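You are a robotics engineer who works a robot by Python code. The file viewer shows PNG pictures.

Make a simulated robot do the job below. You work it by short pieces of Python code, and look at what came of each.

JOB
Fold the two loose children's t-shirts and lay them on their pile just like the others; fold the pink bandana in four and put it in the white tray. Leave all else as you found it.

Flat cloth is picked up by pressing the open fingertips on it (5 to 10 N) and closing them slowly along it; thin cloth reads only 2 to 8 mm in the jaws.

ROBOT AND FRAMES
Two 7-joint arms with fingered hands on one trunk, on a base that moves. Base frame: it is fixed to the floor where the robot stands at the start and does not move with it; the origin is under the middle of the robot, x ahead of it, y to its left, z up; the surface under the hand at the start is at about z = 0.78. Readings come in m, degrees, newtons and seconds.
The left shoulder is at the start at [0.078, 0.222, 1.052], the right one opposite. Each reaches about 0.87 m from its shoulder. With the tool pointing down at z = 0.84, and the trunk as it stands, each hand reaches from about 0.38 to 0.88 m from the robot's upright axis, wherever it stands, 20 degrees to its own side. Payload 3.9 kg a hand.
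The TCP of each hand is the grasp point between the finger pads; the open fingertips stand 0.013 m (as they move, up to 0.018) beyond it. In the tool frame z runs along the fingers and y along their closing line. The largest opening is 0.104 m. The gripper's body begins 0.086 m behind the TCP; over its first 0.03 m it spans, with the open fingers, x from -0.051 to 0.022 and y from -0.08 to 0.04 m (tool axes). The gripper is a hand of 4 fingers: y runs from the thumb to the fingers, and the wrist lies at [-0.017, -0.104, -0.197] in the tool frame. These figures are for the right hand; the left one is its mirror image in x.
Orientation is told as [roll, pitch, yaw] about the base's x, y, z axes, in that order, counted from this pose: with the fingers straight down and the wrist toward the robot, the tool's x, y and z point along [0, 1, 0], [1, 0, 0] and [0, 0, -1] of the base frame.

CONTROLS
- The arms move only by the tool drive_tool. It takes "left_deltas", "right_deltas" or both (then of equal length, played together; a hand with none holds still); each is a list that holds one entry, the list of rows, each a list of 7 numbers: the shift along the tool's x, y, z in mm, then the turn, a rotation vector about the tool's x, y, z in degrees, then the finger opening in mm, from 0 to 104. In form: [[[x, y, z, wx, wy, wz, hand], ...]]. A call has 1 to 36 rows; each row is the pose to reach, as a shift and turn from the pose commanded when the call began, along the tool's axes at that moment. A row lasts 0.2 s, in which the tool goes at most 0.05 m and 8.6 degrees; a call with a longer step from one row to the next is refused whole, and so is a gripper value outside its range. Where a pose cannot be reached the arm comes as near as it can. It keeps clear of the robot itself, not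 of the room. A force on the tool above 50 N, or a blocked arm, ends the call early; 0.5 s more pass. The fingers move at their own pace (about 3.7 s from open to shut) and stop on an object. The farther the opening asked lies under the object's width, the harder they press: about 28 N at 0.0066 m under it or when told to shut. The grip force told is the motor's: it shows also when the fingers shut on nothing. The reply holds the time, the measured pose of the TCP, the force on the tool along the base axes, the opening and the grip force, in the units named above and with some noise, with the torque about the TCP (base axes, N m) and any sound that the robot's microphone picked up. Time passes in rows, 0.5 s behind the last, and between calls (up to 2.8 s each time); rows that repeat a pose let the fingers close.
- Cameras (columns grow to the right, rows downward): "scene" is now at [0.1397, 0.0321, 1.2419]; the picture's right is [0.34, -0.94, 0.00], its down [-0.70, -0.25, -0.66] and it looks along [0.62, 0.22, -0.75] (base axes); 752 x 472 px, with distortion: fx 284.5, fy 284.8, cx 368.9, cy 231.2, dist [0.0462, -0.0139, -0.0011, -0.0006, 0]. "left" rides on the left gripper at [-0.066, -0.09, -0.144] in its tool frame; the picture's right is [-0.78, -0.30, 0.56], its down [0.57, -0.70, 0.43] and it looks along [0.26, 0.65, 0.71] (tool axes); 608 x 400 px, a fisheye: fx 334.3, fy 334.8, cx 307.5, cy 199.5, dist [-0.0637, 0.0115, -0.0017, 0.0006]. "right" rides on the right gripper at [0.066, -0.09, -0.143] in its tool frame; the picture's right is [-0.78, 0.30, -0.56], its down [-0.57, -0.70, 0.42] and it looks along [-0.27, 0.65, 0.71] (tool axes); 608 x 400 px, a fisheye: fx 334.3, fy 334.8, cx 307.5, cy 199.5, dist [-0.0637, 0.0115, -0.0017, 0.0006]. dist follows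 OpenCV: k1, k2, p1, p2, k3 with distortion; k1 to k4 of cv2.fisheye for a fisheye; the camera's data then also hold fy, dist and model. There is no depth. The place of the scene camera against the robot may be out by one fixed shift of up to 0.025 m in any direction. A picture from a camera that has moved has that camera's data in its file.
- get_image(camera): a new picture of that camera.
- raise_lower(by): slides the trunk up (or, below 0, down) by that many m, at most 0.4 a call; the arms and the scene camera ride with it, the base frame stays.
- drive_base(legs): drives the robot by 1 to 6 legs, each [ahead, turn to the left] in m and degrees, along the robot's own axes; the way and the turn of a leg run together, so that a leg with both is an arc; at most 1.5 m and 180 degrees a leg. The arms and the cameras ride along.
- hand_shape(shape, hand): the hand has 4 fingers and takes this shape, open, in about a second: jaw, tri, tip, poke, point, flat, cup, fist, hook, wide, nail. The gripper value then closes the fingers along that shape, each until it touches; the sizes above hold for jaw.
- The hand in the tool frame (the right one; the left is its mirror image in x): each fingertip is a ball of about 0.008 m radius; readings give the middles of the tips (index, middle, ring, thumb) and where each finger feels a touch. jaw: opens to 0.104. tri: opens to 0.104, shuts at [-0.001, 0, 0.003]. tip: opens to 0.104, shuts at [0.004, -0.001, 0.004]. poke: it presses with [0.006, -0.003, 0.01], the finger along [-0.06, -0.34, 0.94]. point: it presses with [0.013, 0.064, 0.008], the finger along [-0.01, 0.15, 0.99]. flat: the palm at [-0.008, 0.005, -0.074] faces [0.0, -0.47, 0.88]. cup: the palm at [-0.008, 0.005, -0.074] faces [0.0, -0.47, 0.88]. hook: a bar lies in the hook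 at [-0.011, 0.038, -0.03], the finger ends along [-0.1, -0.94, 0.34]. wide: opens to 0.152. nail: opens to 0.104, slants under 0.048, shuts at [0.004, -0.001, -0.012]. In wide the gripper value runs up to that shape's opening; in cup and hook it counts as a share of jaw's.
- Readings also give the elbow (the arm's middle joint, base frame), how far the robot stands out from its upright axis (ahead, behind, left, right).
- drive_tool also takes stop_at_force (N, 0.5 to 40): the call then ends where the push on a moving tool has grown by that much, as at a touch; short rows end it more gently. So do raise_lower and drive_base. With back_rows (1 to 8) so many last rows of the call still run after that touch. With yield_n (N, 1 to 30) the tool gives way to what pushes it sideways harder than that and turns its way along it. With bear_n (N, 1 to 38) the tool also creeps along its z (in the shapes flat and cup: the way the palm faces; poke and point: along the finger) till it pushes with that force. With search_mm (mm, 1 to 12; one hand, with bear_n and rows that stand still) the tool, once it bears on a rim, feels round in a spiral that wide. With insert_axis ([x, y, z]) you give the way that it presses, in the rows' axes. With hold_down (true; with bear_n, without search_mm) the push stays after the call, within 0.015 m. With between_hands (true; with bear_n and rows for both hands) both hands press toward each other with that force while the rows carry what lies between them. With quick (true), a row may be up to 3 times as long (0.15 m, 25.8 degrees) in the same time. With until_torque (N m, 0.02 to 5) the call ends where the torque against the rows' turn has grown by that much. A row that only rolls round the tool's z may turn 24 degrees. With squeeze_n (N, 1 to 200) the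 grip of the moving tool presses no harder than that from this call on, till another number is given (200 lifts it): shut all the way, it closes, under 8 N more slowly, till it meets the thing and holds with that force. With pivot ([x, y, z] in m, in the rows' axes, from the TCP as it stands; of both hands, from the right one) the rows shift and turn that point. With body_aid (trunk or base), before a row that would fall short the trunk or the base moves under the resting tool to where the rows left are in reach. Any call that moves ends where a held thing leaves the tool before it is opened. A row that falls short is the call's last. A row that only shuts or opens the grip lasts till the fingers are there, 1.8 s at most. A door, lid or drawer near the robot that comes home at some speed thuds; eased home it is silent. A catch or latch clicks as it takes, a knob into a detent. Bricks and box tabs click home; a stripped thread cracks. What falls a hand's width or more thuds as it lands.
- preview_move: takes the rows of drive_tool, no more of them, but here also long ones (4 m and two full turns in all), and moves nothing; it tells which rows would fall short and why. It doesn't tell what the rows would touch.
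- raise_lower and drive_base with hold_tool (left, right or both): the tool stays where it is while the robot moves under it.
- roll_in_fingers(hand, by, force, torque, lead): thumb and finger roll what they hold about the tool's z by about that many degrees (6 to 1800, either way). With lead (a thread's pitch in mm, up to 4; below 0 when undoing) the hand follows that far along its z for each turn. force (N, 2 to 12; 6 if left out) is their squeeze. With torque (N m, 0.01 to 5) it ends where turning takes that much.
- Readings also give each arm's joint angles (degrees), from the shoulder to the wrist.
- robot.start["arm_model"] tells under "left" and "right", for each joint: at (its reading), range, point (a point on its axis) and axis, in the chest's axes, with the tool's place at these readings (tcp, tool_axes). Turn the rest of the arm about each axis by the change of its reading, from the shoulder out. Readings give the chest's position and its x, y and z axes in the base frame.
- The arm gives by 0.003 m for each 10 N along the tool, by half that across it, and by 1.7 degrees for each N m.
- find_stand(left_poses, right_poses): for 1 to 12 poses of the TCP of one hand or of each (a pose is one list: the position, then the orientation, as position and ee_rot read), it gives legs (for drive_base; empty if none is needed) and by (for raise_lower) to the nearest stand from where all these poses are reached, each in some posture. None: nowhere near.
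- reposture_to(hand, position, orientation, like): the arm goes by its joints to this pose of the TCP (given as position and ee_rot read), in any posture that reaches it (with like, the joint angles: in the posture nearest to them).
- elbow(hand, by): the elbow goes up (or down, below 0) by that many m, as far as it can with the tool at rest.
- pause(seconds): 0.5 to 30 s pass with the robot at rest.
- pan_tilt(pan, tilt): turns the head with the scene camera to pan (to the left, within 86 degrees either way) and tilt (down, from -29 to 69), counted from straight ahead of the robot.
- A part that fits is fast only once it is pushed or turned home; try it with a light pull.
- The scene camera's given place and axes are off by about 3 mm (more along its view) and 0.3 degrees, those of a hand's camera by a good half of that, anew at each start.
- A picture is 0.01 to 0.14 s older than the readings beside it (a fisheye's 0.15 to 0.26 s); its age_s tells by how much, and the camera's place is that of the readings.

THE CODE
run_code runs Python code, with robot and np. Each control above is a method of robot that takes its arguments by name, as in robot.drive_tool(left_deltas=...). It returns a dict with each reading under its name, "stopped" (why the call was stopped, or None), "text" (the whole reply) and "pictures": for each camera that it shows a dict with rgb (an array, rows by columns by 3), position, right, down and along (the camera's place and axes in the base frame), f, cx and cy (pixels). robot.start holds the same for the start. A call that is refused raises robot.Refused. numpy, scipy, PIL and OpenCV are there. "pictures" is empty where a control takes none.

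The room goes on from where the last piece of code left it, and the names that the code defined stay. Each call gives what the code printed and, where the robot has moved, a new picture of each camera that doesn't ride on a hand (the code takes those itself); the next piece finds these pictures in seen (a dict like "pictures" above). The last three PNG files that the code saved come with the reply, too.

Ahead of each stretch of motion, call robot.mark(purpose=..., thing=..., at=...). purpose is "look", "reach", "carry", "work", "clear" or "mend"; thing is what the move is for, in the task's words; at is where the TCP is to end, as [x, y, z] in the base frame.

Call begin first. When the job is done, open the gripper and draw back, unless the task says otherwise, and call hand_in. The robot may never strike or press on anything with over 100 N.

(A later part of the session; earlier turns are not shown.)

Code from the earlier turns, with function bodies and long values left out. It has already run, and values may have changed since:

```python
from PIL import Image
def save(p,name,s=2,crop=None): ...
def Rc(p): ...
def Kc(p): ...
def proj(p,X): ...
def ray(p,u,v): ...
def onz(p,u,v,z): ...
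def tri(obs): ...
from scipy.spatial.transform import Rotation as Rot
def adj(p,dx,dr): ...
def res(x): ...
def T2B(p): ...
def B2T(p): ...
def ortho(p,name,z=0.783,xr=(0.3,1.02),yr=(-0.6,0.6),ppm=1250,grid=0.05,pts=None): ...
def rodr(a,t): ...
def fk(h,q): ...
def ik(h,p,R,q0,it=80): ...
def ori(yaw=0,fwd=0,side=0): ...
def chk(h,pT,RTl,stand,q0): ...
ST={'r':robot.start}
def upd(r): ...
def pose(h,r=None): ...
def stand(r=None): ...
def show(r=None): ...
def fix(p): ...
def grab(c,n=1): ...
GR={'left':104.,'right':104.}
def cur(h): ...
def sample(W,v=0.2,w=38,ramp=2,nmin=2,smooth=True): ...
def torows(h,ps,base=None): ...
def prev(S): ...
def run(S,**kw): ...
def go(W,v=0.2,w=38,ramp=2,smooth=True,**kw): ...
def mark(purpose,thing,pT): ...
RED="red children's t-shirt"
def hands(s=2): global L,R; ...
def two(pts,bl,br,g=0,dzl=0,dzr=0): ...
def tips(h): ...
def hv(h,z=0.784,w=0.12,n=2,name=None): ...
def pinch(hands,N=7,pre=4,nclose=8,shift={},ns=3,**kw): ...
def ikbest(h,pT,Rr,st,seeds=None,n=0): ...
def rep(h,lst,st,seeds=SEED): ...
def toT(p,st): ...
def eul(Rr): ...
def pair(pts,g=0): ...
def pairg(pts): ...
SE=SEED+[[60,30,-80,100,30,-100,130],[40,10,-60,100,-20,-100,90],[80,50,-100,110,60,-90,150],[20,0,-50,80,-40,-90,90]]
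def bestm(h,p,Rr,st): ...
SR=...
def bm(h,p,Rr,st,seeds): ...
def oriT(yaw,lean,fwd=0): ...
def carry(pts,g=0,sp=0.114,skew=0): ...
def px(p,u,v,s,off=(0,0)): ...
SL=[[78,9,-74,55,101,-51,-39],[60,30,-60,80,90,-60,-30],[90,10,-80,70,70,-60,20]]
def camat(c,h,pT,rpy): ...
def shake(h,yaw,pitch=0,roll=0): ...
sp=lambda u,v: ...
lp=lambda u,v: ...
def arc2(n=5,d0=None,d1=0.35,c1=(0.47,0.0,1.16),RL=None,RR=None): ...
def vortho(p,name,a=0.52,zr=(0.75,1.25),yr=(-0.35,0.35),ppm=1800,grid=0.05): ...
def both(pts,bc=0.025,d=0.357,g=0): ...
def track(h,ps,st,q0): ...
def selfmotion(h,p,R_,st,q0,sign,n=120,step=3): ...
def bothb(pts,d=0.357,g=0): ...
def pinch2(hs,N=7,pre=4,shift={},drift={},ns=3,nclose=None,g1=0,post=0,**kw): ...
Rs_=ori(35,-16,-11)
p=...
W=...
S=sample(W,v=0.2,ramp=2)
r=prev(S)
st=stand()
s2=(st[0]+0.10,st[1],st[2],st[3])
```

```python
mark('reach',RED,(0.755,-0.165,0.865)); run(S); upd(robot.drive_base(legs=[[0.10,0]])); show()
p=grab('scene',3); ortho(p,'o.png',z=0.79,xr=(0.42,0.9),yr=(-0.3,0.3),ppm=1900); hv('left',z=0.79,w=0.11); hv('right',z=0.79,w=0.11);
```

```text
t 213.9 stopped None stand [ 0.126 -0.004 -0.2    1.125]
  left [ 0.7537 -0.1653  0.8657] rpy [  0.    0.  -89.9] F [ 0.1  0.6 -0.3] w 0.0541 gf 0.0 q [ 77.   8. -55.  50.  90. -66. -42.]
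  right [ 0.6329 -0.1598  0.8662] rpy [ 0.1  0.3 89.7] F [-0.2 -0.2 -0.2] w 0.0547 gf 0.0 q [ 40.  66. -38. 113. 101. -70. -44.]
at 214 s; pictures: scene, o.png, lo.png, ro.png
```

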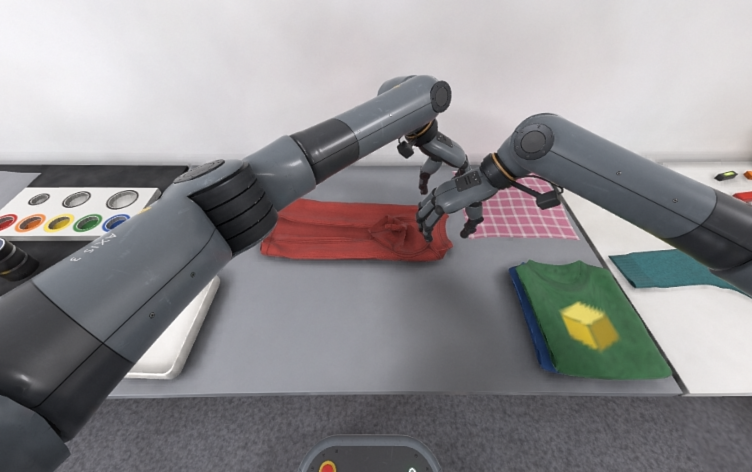

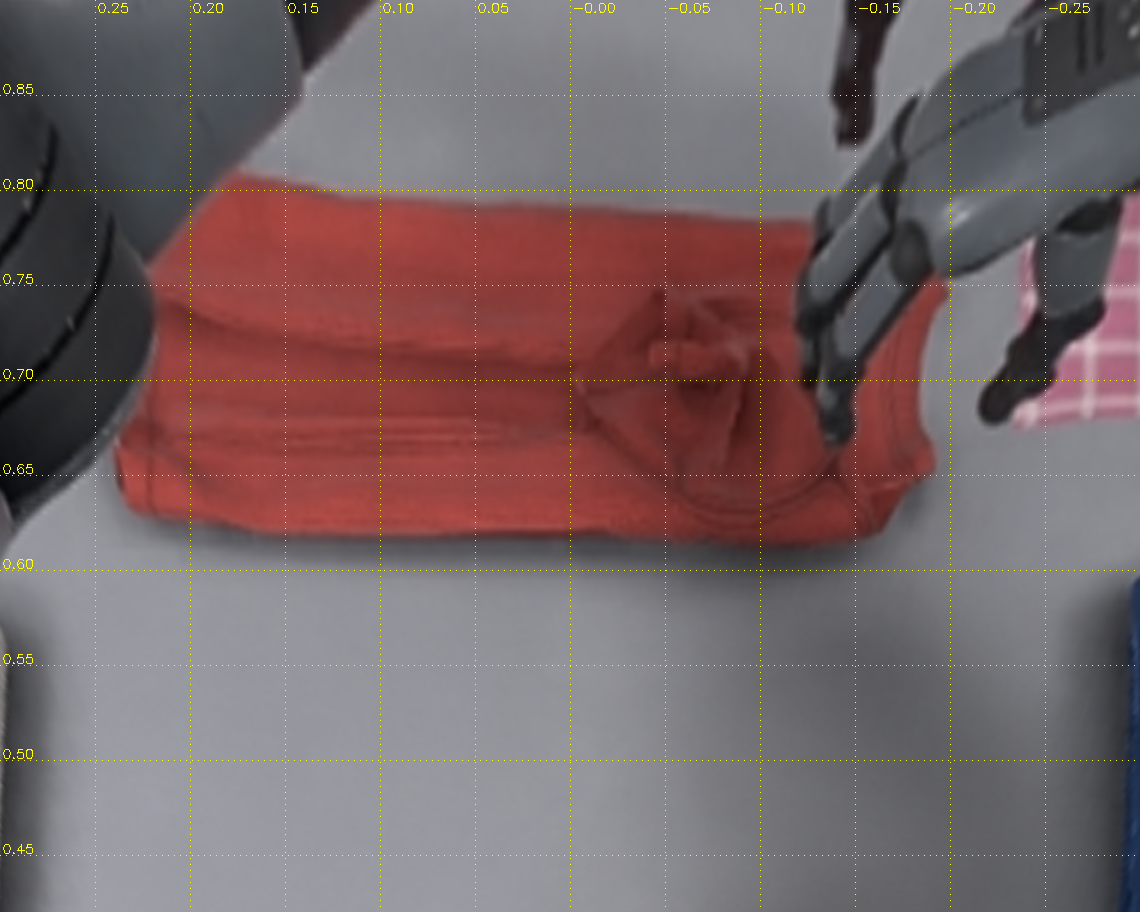

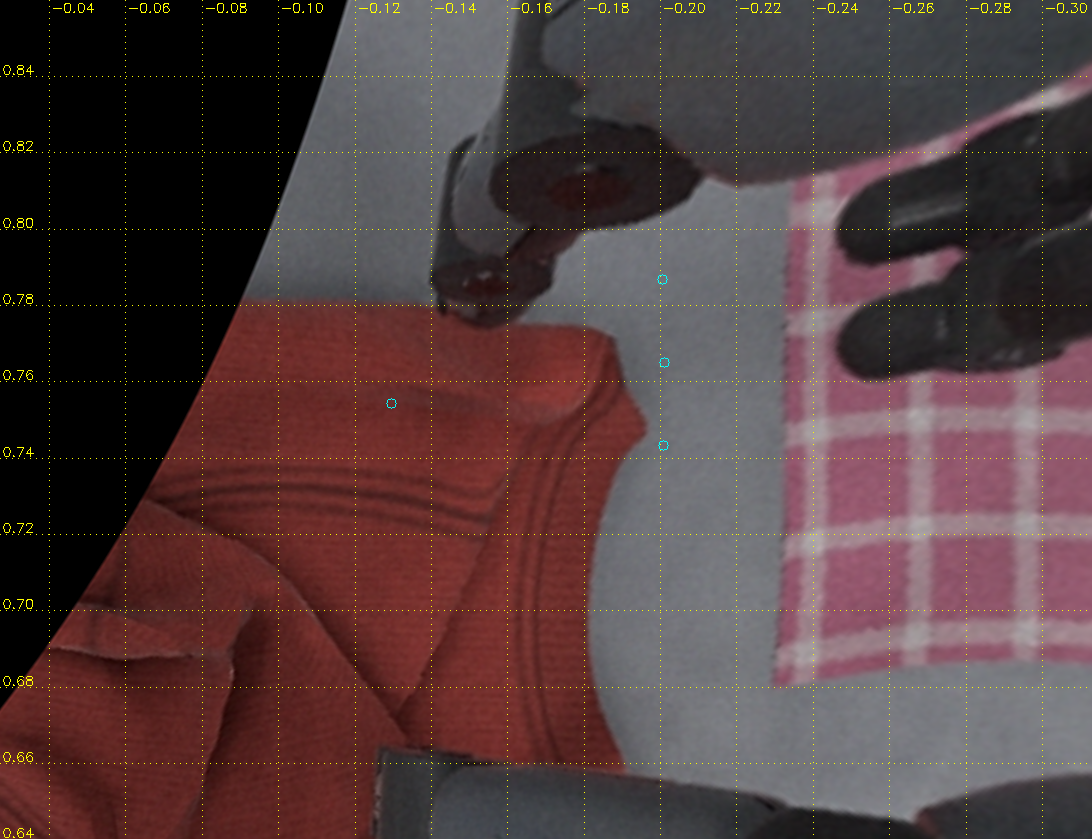

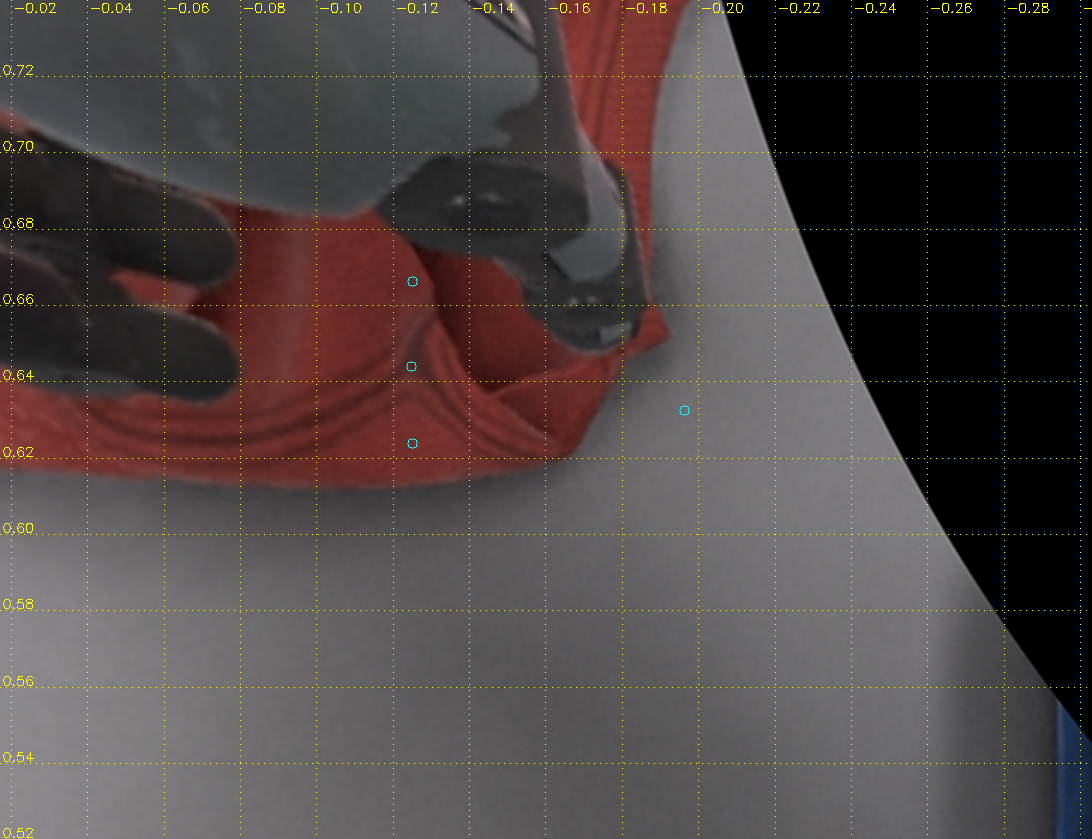

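```python
W={'left':[((0.753,-0.177,0.818),ori(-90,0,4),56)],'right':[((0.634,-0.151,0.825),ori(90,0,5),56)]}
r=prev(sample({'left':W['left']+[((0.753,-0.177,0.785),ori(-90,0,4),56)],'right':W['right']+[((0.634,-0.151,0.79),ori(90,0,5),56)]},v=0.1))
if 'every row' in r['text']:
    mark('reach',RED,(0.634,-0.14,0.80)); go(W,v=0.12,ramp=1)
    r=pinch2(['left','right'],shift={'left':(0,0,-0.018),'right':(0,0,-0.018)},drift={'left':(0,0.02,0),'right':(0,0.02,0)},pre=5); show()
    hands(1.5)
```

```text
6 rows; left hand would fall short: row 6 (row 6: the arm is stretched; short by 0.007 m and 0.0 degrees; the last pose is in reach with the trunk moved by -0.05 m; with body_aid the robot looks for a place from which the rows are in reach)
left fingertips at the last pose, as now bent (base frame): [[0.772, 0.026, 0.779], [0.792, 0.032, 0.778], [0.813, 0.039, 0.782], [0.76, 0.096, 0.784]]
right fingertips at the last pose, as now bent (base frame): [[0.63, 0.081, 0.788], [0.65, 0.087, 0.788], [0.671, 0.094, 0.791], [0.661, 0.017, 0.783]]
at 214 s; pictures: scene
```

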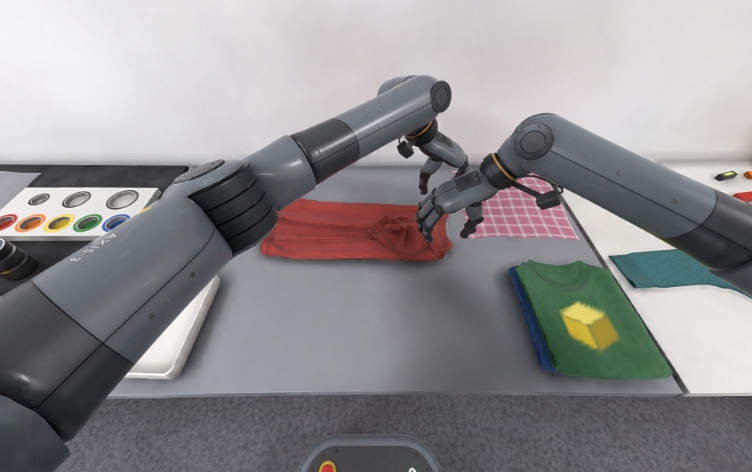

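```python
mark('reach',RED,(0.634,-0.14,0.80)); upd(robot.raise_lower(by=-0.038))
W={'left':[((0.753,-0.177,0.818),ori(-90,3,4),56)],'right':[((0.634,-0.151,0.824),ori(90,0,5),56)]}
r=prev(sample({'left':W['left']+[((0.753,-0.177,0.785),ori(-90,3,4),56)],'right':W['right']+[((0.634,-0.151,0.79),ori(90,0,5),56)]},v=0.1))
if 'every row' in r['text']:
    go(W,v=0.12,ramp=1)
    r=pinch2(['left','right'],shift={'left':(0,0,-0.018),'right':(0,0,-0.018)},drift={'left':(0,0.02,0),'right':(0,0.02,0)},pre=5); show()
    hands(1.5)
```

```text
4 rows; every row is in reach
left fingertips at the last pose, as now bent (base frame): [[0.772, 0.025, 0.779], [0.792, 0.032, 0.779], [0.813, 0.038, 0.784], [0.76, 0.096, 0.784]]
right fingertips at the last pose, as now bent (base frame): [[0.629, 0.081, 0.788], [0.649, 0.087, 0.788], [0.67, 0.094, 0.791], [0.661, 0.016, 0.783]]
t 219.4 stopped None stand [ 0.126 -0.004 -0.2    1.087]
  left [ 0.7525 -0.1581  0.7918] rpy [  3.2   3.7 -89.9] F [ 0.  -2.5  7.6] w 0.0083 gf 27.9 q [ 74.   7. -59.  52.  85. -63. -41.]
  right [ 0.6337 -0.1298  0.7978] rpy [-0.2 -5.1 89.7] F [-0.3 -1.8  8.2] w 0.0096 gf 28.0 q [ 37.  61. -39. 111. 100. -65. -47.]
   left_touch [[-0.012, 0.0107, 0.0117], None, None, None]
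   left joints allow a turn about the tool's z of [10.0, -60.0]
   right joints allow a turn about the tool's z of [150.0, -50.0]
at 219 s; pictures: scene, l.png, r.png
```

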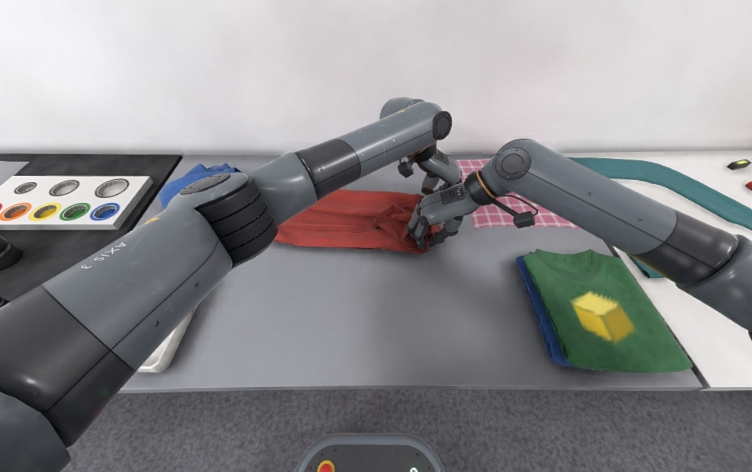

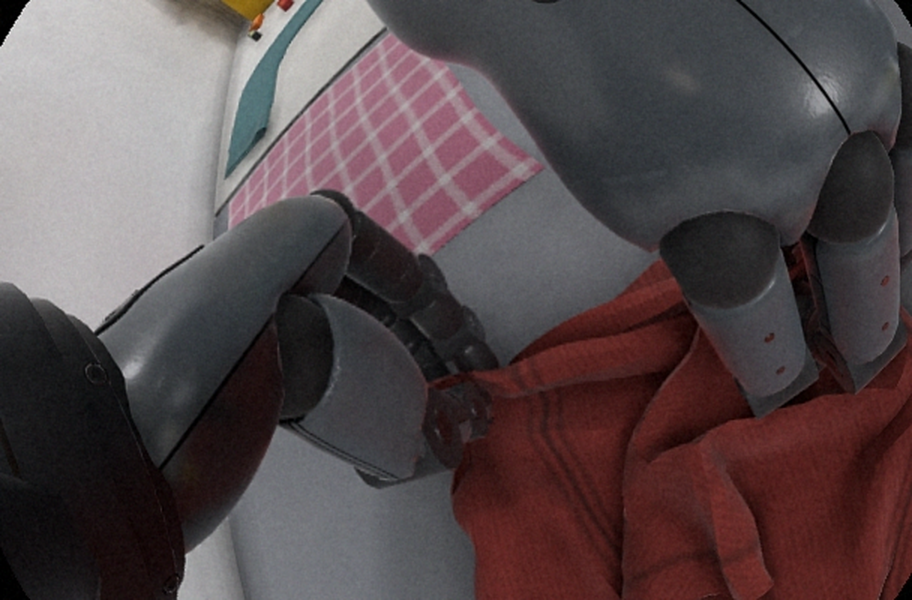

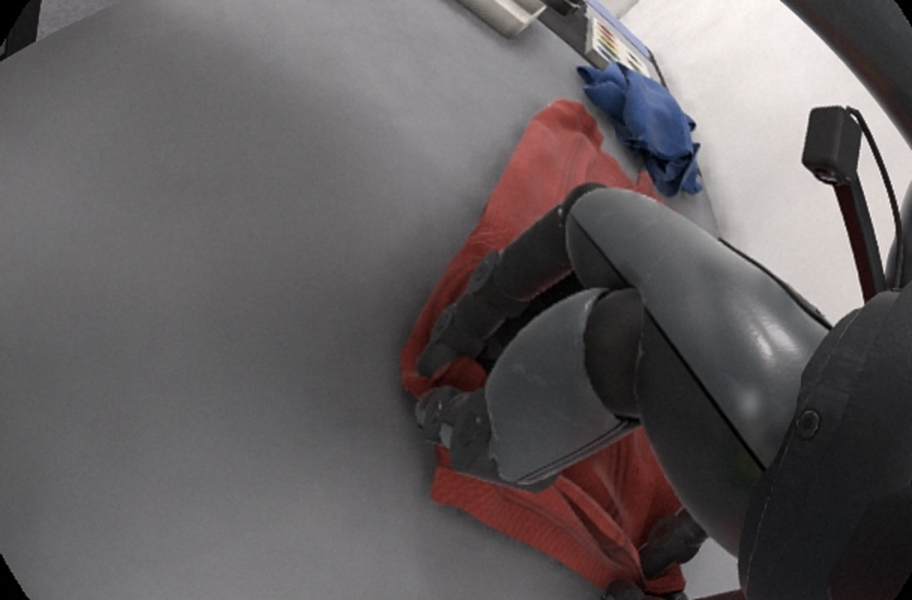

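```python
def hf(pts,g=0):
    return {'left':[((0.7525+da,b-0.014,z-0.003),ori(-90,2,s),g) for da,b,z,s in pts],'right':[((0.6337+da,b+0.014,z+0.003),ori(90,0,s),g) for da,b,z,s in pts]}
W=hf([(0.001,-0.135,0.83,3),(0.004,-0.09,0.895,0),(0.010,0.03,0.95,-8)])
S=sample(W,v=0.12,ramp=2); r=prev(S)
if 'every row' in r['text']:
    mark('work',RED,(0.655,0.2,0.83)); run(S); show()
    p=grab('scene',3); save(p,'s.png',3,crop=(180,60,580,330)); hands(1.5)
```

```text
12 rows; every row is in reach
left fingertips at the last pose, as now bent (base frame): [[0.718, 0.237, 0.941], [0.736, 0.243, 0.942], [0.753, 0.252, 0.944], [0.721, 0.253, 0.943]]
right fingertips at the last pose, as now bent (base frame): [[0.588, 0.246, 0.944], [0.606, 0.253, 0.944], [0.625, 0.256, 0.947], [0.6, 0.233, 0.949]]
t 222.4 stopped None stand [ 0.128 -0.004 -0.2    1.086]
  left [0.7641 0.0175 0.9431] rpy [  1.9  -7.6 -89.9] F [ 0.1 -0.  -0.3] w 0.0032 gf 27.6 q [ 67.  38. -40.  79.  99. -77. -44.]
  right [0.6435 0.0447 0.9484] rpy [ 0.2  7.9 90.2] F [ 0.1 -0.3 -0.4] w 0.0048 gf 28.0 q [ 72.  38. -50. 103.  92. -81. -15.]
   left joints allow a turn about the tool's z of [50.0, -60.0]
   right joints allow a turn about the tool's z of [120.0, -60.0]
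at 224 s; pictures: scene, s.png, l.png, r.png
```

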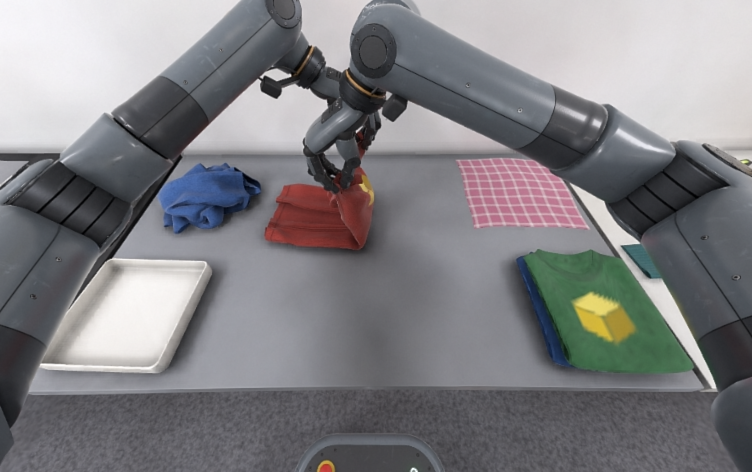

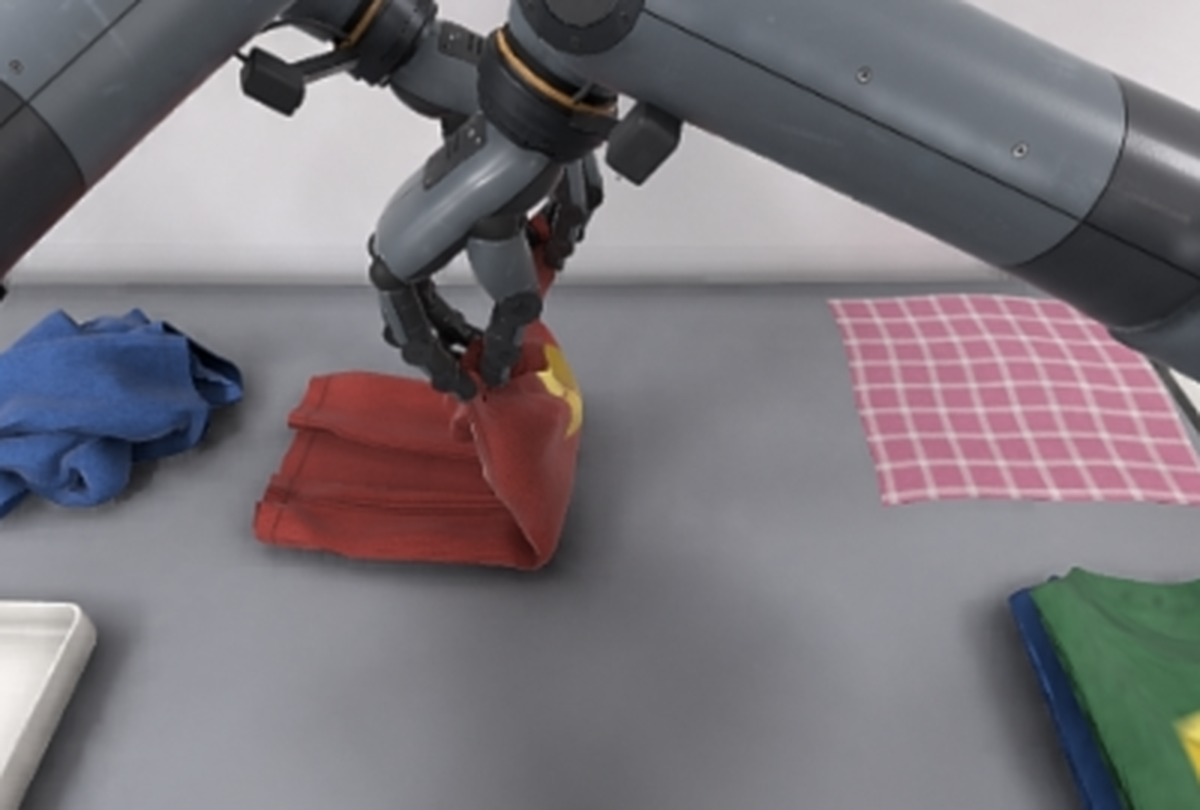

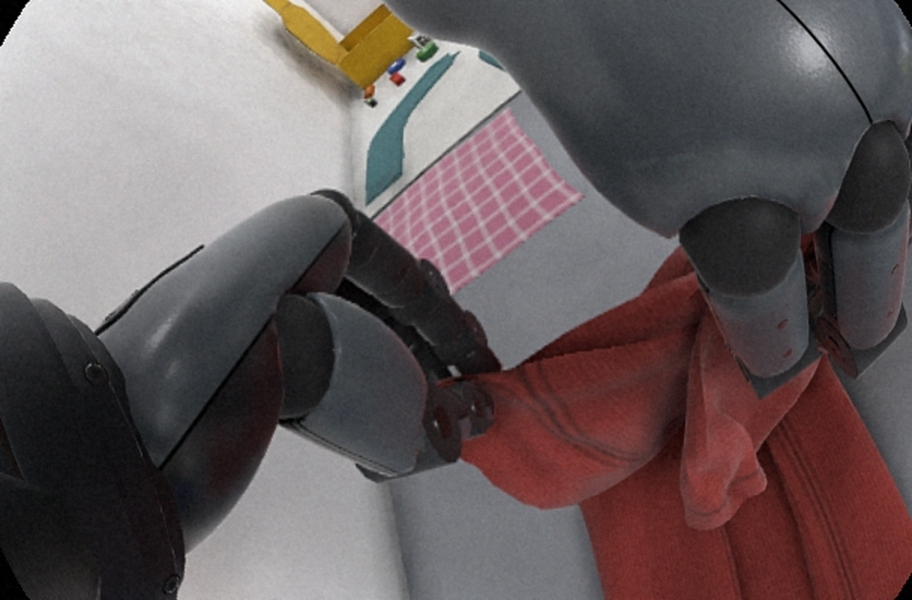

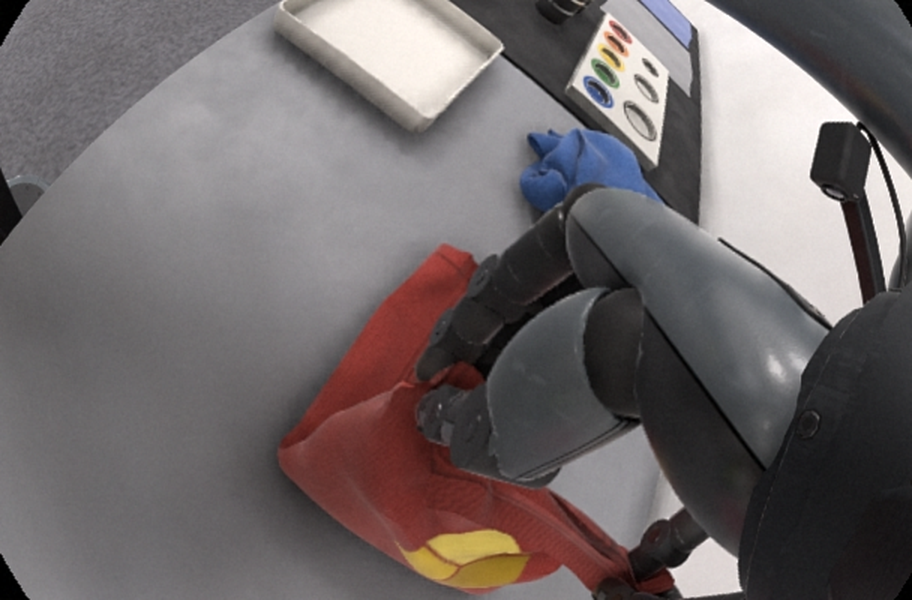

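```python
ortho(p,'o0.png',z=0.787,xr=(0.5,0.9),yr=(-0.1,0.35),ppm=1900,grid=0.02)
W=hf([(0.014,0.11,0.925,-17),(0.018,0.168,0.868,-26),(0.02,0.185,0.835,-30)])
S=sample(W,v=0.11,ramp=2); r=prev(S)
if 'every row' in r['text']:
    run(S); show()
    p=grab('scene',3); ortho(p,'o.png',z=0.795,xr=(0.5,0.9),yr=(-0.1,0.35),ppm=1900,grid=0.02); hands(1.5)
    Image.fromarray(np.hstack([np.array(Image.open('o0.png')),np.array(Image.open('o.png'))])).save('o.png')
```

```text
11 rows; every row is in reach
left fingertips at the last pose, as now bent (base frame): [[0.68, 0.385, 0.833], [0.698, 0.391, 0.834], [0.713, 0.405, 0.833], [0.683, 0.401, 0.83]]
right fingertips at the last pose, as now bent (base frame): [[0.552, 0.392, 0.829], [0.569, 0.4, 0.828], [0.589, 0.401, 0.834], [0.563, 0.383, 0.84]]
t 229.1 stopped None stand [ 0.128 -0.004 -0.2    1.087]
  left [0.773  0.1705 0.8314] rpy [  1.7 -30.3 -89.9] F [ 0.7  0.6 -0.2] w 0.0032 gf 27.9 q [ 48.  41. -23.  59. 117. -84. -80.]
  right [0.6529 0.1983 0.8377] rpy [ 0.1 30.1 90.2] F [0.2 0.4 0.4] w 0.0048 gf 28.6 q [ 92.  -5. -74.  50.  90. -80. -19.]
   left joints allow a turn about the tool's z of [30.0, -60.0]
   right joints allow a turn about the tool's z of [80.0, 0.0]
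at 230 s; pictures: scene, l.png, r.png, o.png
```

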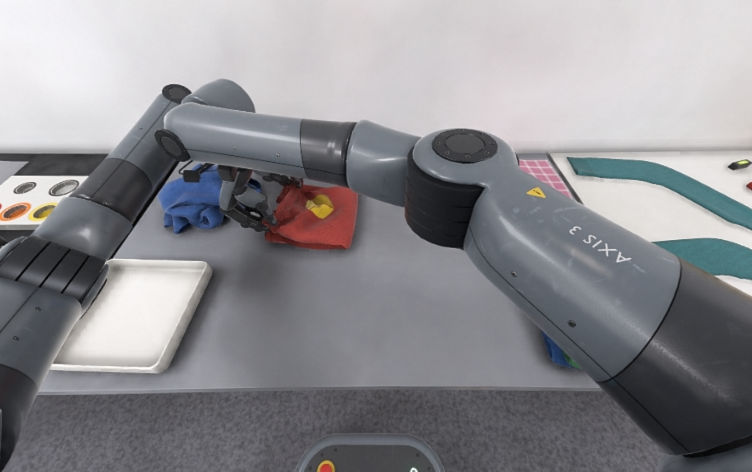

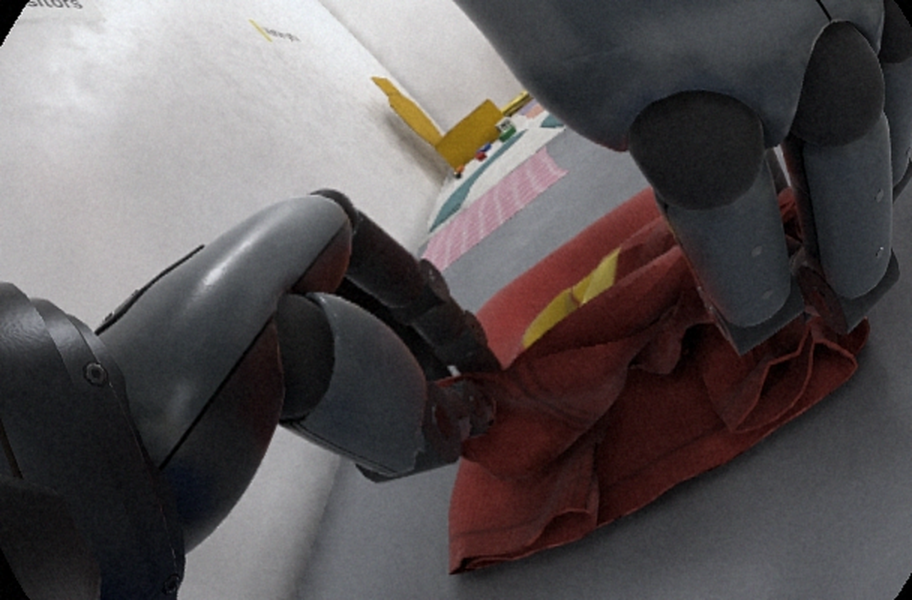

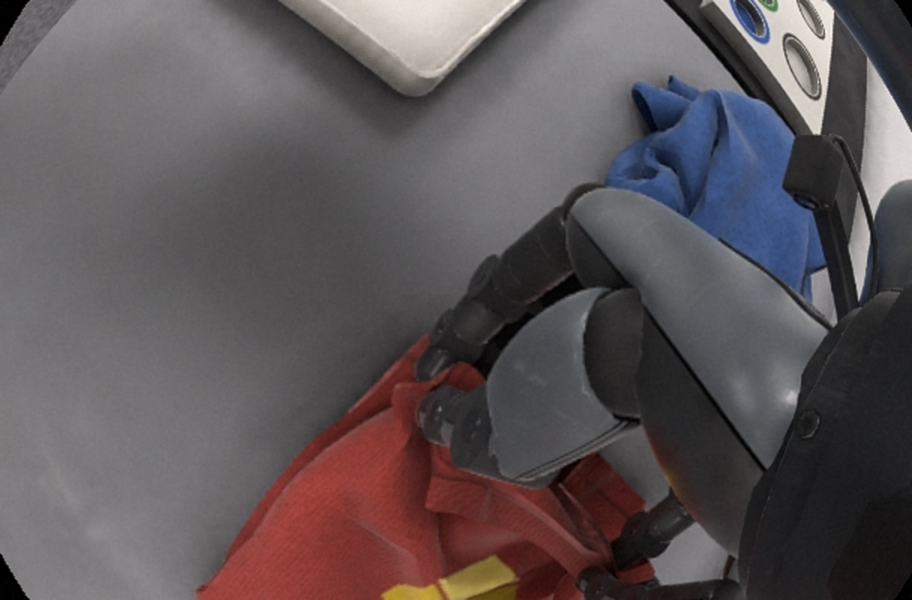

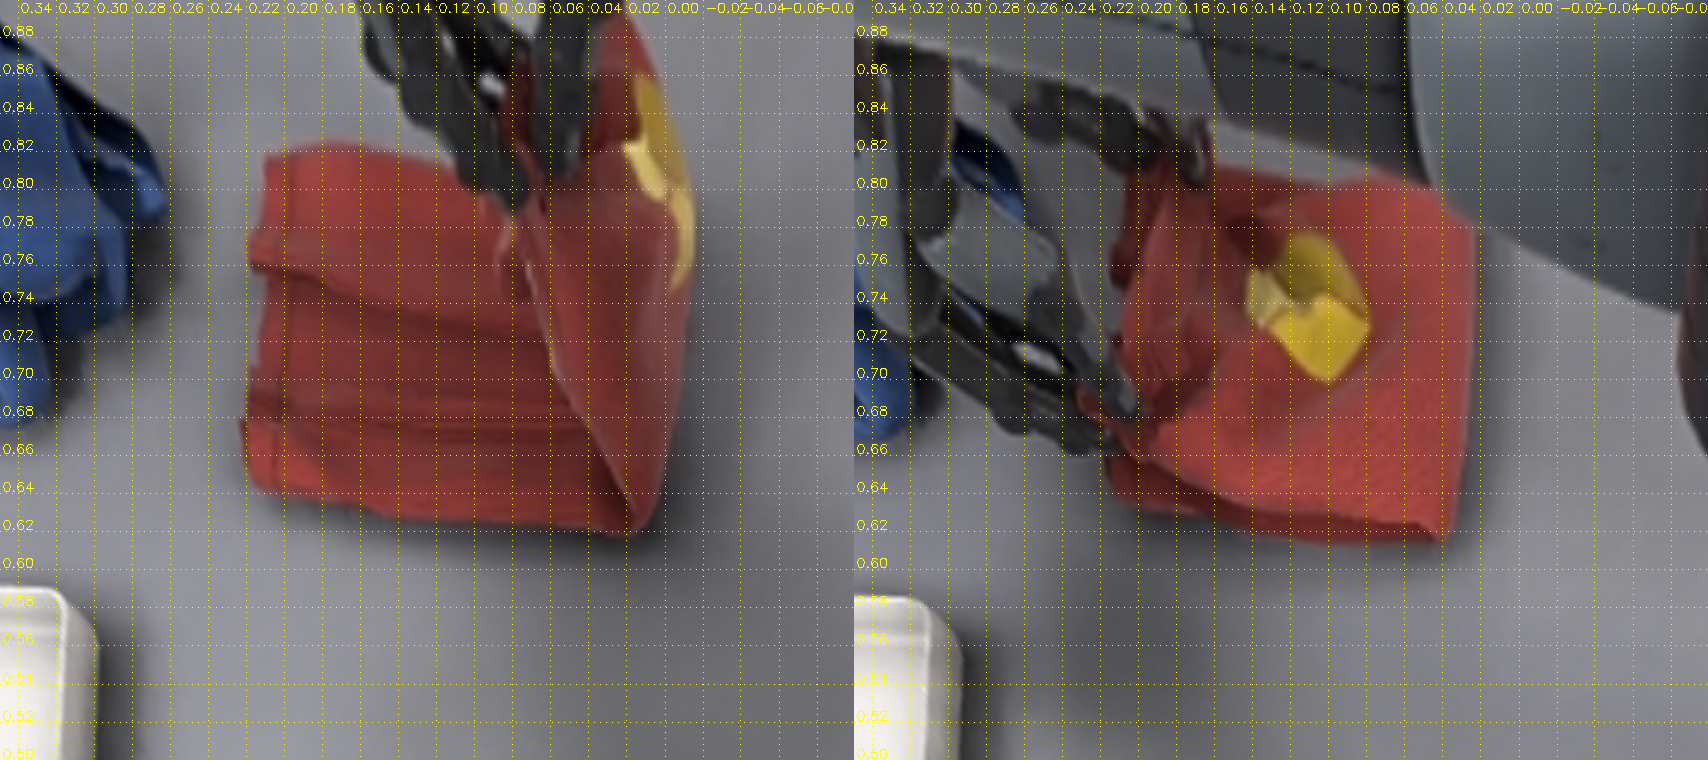

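```python
W={'left':[((0.773,0.174,0.820),ori(-90,2,-24),6),((0.770,0.168,0.816),ori(-90,2,-6),48),((0.766,0.238,0.815),ori(-90,2,0),30),((0.766,0.24,0.86),ori(-90,2,0),30)],
   'right':[((0.653,0.200,0.826),ori(90,0,-24),6),((0.655,0.192,0.822),ori(90,0,-6),48),((0.660,0.252,0.821),ori(90,0,0),30),((0.645,0.25,0.866),ori(90,0,0),30)]}
S=sample(W,v=0.08,ramp=1); r=prev(S)
if 'every row' in r['text']:
    run(S); show()
    p=grab('scene',3); ortho(p,'o.png',z=0.80,xr=(0.55,0.87),yr=(-0.05,0.33),ppm=2600,grid=0.02); hands(1.5)
```

```text
17 rows; every row is in reach
left fingertips at the last pose, as now bent (base frame): [[0.652, 0.45, 0.856], [0.67, 0.456, 0.857], [0.686, 0.468, 0.86], [0.655, 0.466, 0.86]]
right fingertips at the last pose, as now bent (base frame): [[0.528, 0.441, 0.863], [0.545, 0.449, 0.862], [0.565, 0.449, 0.865], [0.54, 0.429, 0.865]]
t 235.8 stopped None stand [ 0.127 -0.004 -0.2    1.086]
  left [0.7659 0.24   0.8598] rpy [  2.    0.3 -90.1] F [ 0.4  0.2 -0.4] w 0.0298 gf 0.1 q [ 55.  53. -36.  74. 102. -86. -66.]
  right [0.645  0.25   0.8665] rpy [-0.2  0.1 90.1] F [-0.3 -0.1 -0.3] w 0.0307 gf 0.1 q [ 83.  10. -68.  74.  88. -57. -15.]
   left joints allow a turn about the tool's z of [50.0, -70.0]
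   right joints allow a turn about the tool's z of [90.0, -30.0]
at 236 s; pictures: scene, o.png, l.png, r.png
```

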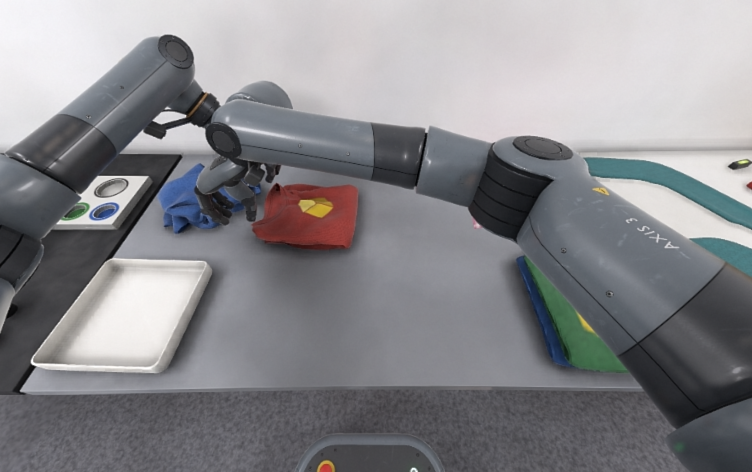

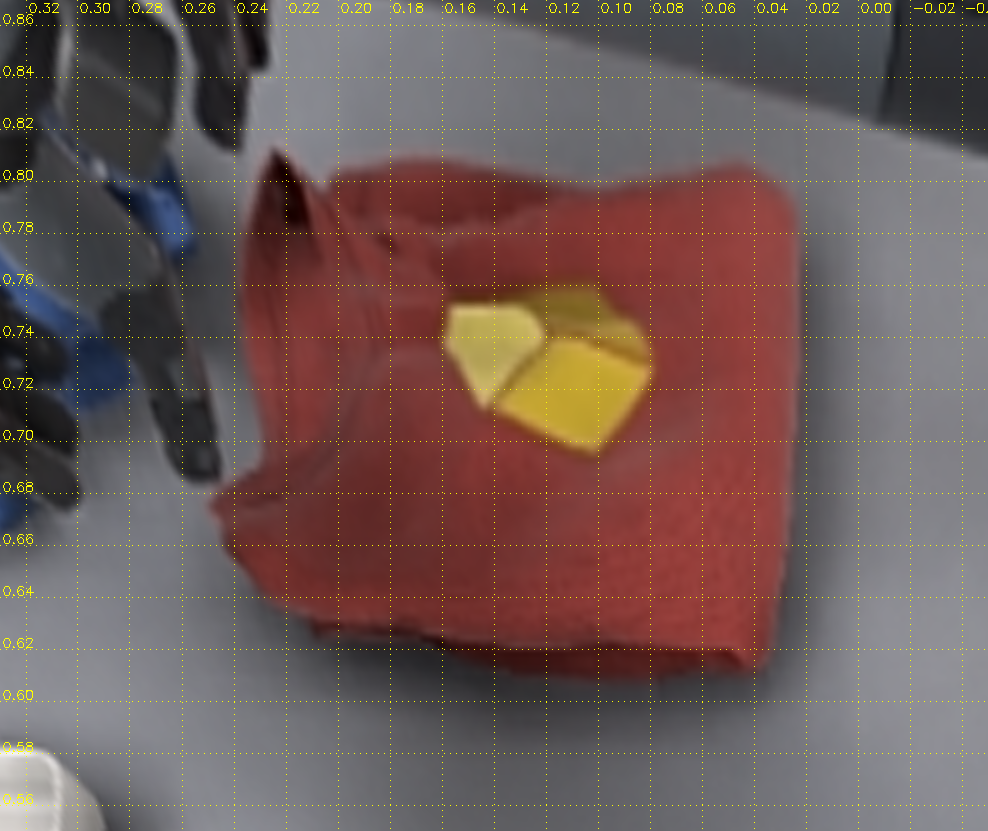

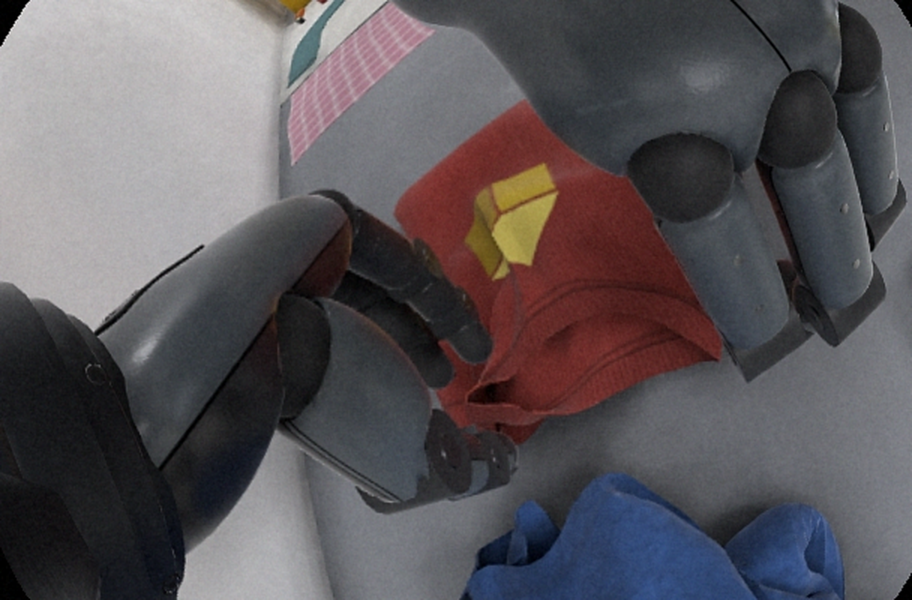

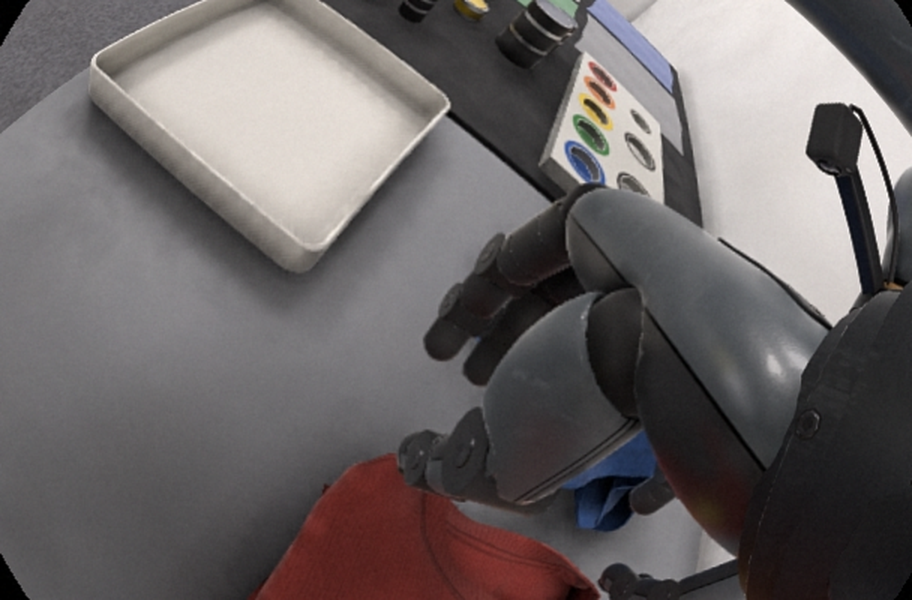

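```python
W={'left':[((0.76,0.28,0.895),ori(-90,0,0),45),((0.745,0.31,0.915),ori(-90,0,0),60),((0.745,0.31,0.915),ori(-90,0,0),70)],
   'right':[((0.65,0.19,0.875),ori(88,0,0),55),((0.69,0.135,0.865),ori(86,0,0),80),((0.695,0.122,0.835),ori(85,0,0),100)]}
S=sample(W,v=0.15,ramp=1); r=prev(S)
def twist(h,dyaw,dp,N=4,pre=4,press=0.018,n=14):
    p0,R_=pose(h); g=GR[h]; ps=[(p0+[0,0,-press*min(1,(i+1)/3)],R_,g) for i in range(pre)]
    k=np.arange(n); sp=np.minimum(1,np.minimum(k+1,n-k)/2.); s=np.cumsum(sp)/sp.sum()
    for t in s: ps.append((p0+[dp[0]*t,dp[1]*t,-press],Rot.from_euler('z',dyaw*t,degrees=True).as_matrix()@R_,g))
    return upd(robot.drive_tool(**{h+'_deltas':[torows(h,ps)]},bear_n=N))
if 'every row' in r['text']:
    mark('reach',RED,(0.695,0.122,0.81)); run(S)
    mark('work',RED,(0.66,0.07,0.81)); twist('right',-93,(-0.035,-0.05),press=0.022,pre=5); show()
    p=grab('scene',3); ortho(p,'o.png',z=0.80,xr=(0.5,0.85),yr=(-0.1,0.28),ppm=2600,grid=0.02); hands(1.5)
```

```text
13 rows; every row is in reach
left fingertips at the last pose, as now bent (base frame): [[0.613, 0.499, 0.911], [0.632, 0.504, 0.911], [0.651, 0.511, 0.915], [0.607, 0.545, 0.912]]
right fingertips at the last pose, as now bent (base frame): [[0.611, 0.349, 0.83], [0.63, 0.353, 0.83], [0.65, 0.358, 0.834], [0.63, 0.305, 0.831]]
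t 243.0 stopped None stand [ 0.127 -0.004 -0.2    1.087]
  left [0.7443 0.3103 0.9147] rpy [  0.1  -0.2 -90.1] F [ 0.2  0.2 -0.5] w 0.0685 gf 0.0 q [ 56.  60. -31.  71. 107. -96. -68.]
  right [0.6603 0.0736 0.8021] rpy [ 0.4 -0.7 -7.8] F [-0.2  1.1  4.7] w 0.0922 gf 0.1 q [ 58.  22. -71. 104.  23. -96.  93.]
   right joints allow a turn about the tool's z of [80.0, -200.0]
at 244 s; pictures: scene, o.png, l.png, r.png
```

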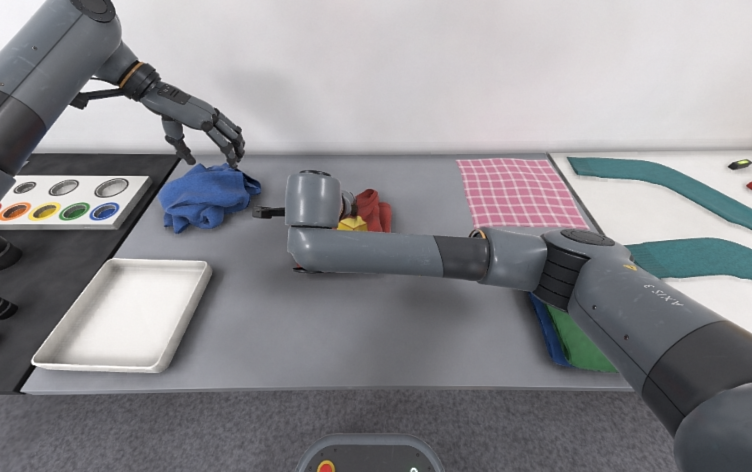

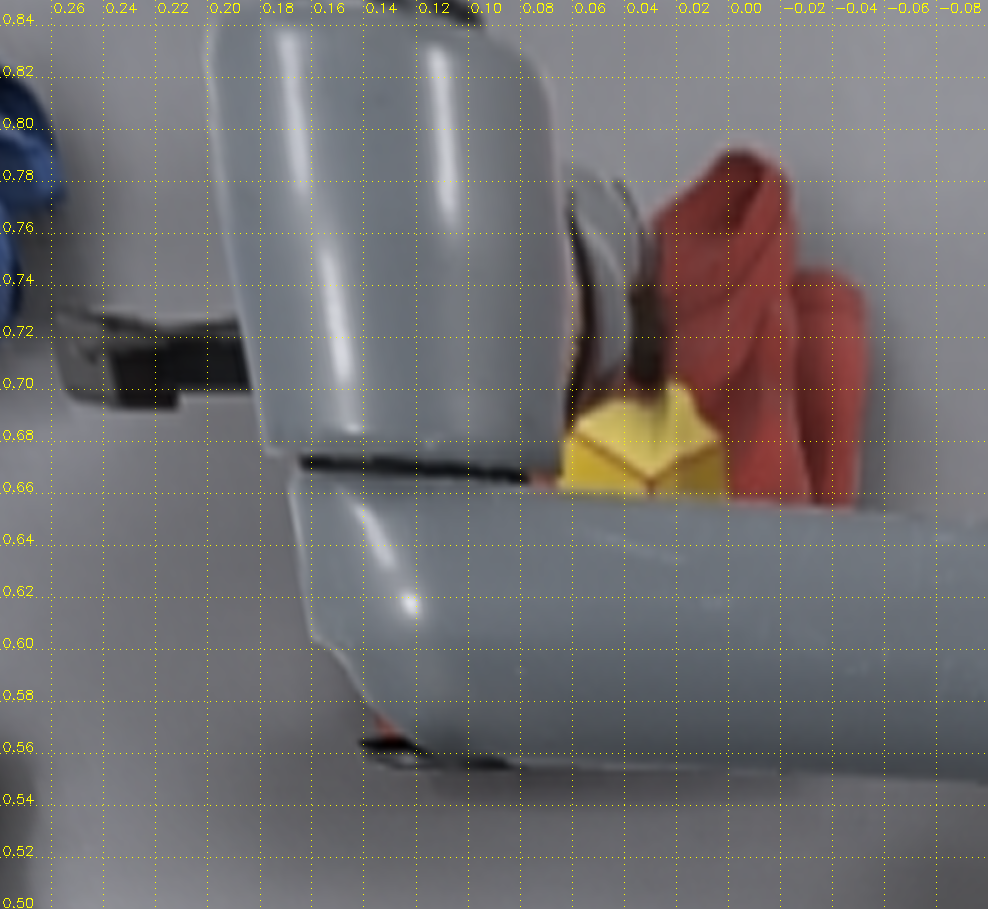

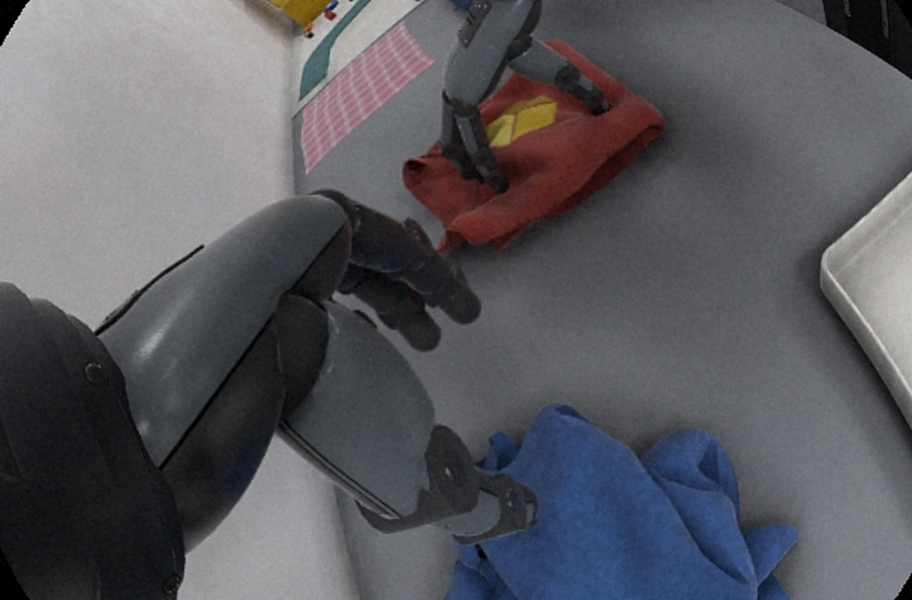

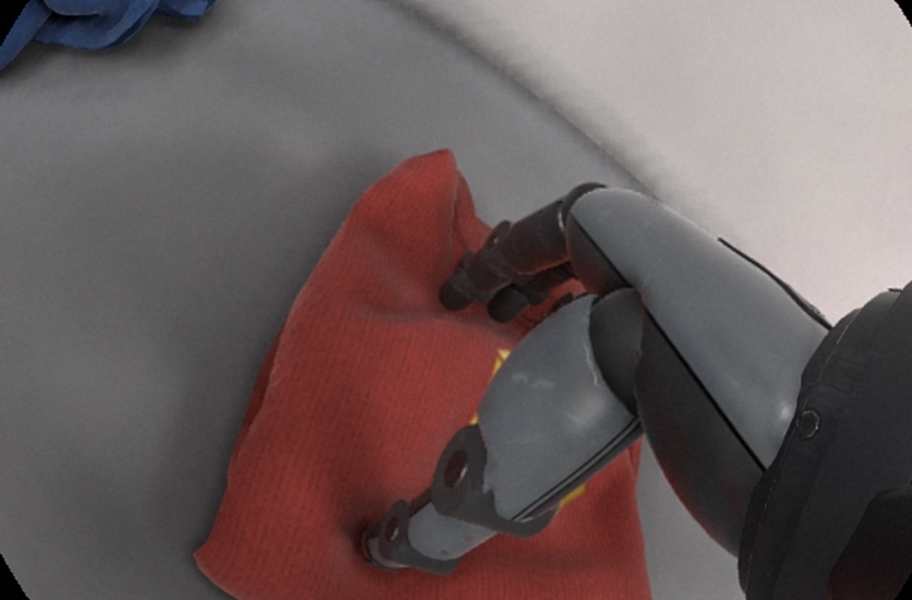

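```python
W={'left':[((0.744,0.30,0.912),ori(-90,0,0),70),((0.73,0.24,0.895),ori(-90,0,0),70),((0.715,0.16,0.865),ori(-90,0,4),70)],
   'right':[((0.662,0.07,0.85),ori(-4,0,0),90),((0.69,0.0,0.88),ori(45,0,0),78),((0.715,-0.05,0.87),ori(90,0,-4),70)]}
S=sample(W,v=0.15,ramp=1); r=prev(S)
if 'every row' in r['text']:
    mark('reach',RED,(0.715,-0.04,0.80)); run(S); show()
    p=grab('scene',3); ortho(p,'o.png',z=0.80,xr=(0.5,0.85),yr=(-0.12,0.26),ppm=2600,grid=0.02); hands(1.5)
```

```text
15 rows; every row is in reach
left fingertips at the last pose, as now bent (base frame): [[0.635, 0.328, 0.858], [0.656, 0.335, 0.858], [0.677, 0.34, 0.862], [0.619, 0.413, 0.865]]
right fingertips at the last pose, as now bent (base frame): [[0.671, 0.211, 0.858], [0.689, 0.228, 0.859], [0.712, 0.234, 0.862], [0.714, 0.114, 0.87]]
t 248.4 stopped None stand [ 0.127 -0.004 -0.2    1.087]
  left [0.7156 0.1597 0.8651] rpy [ -0.1   4.2 -90.1] F [0.3 0.3 0. ] w 0.0685 gf 0.1 q [ 53.  54. -38.  93.  98. -82. -48.]
  right [ 0.7146 -0.0511  0.8682] rpy [ 0.6  4.1 89.8] F [-0.7  0.1  0.1] w 0.0704 gf 0.1 q [ 63.  45. -50.  92.  95. -75. -36.]
   left joints allow a turn about the tool's z of [130.0, -200.0]
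   right joints allow a turn about the tool's z of [200.0, -90.0]
at 248 s; pictures: scene, o.png, l.png, r.png
```

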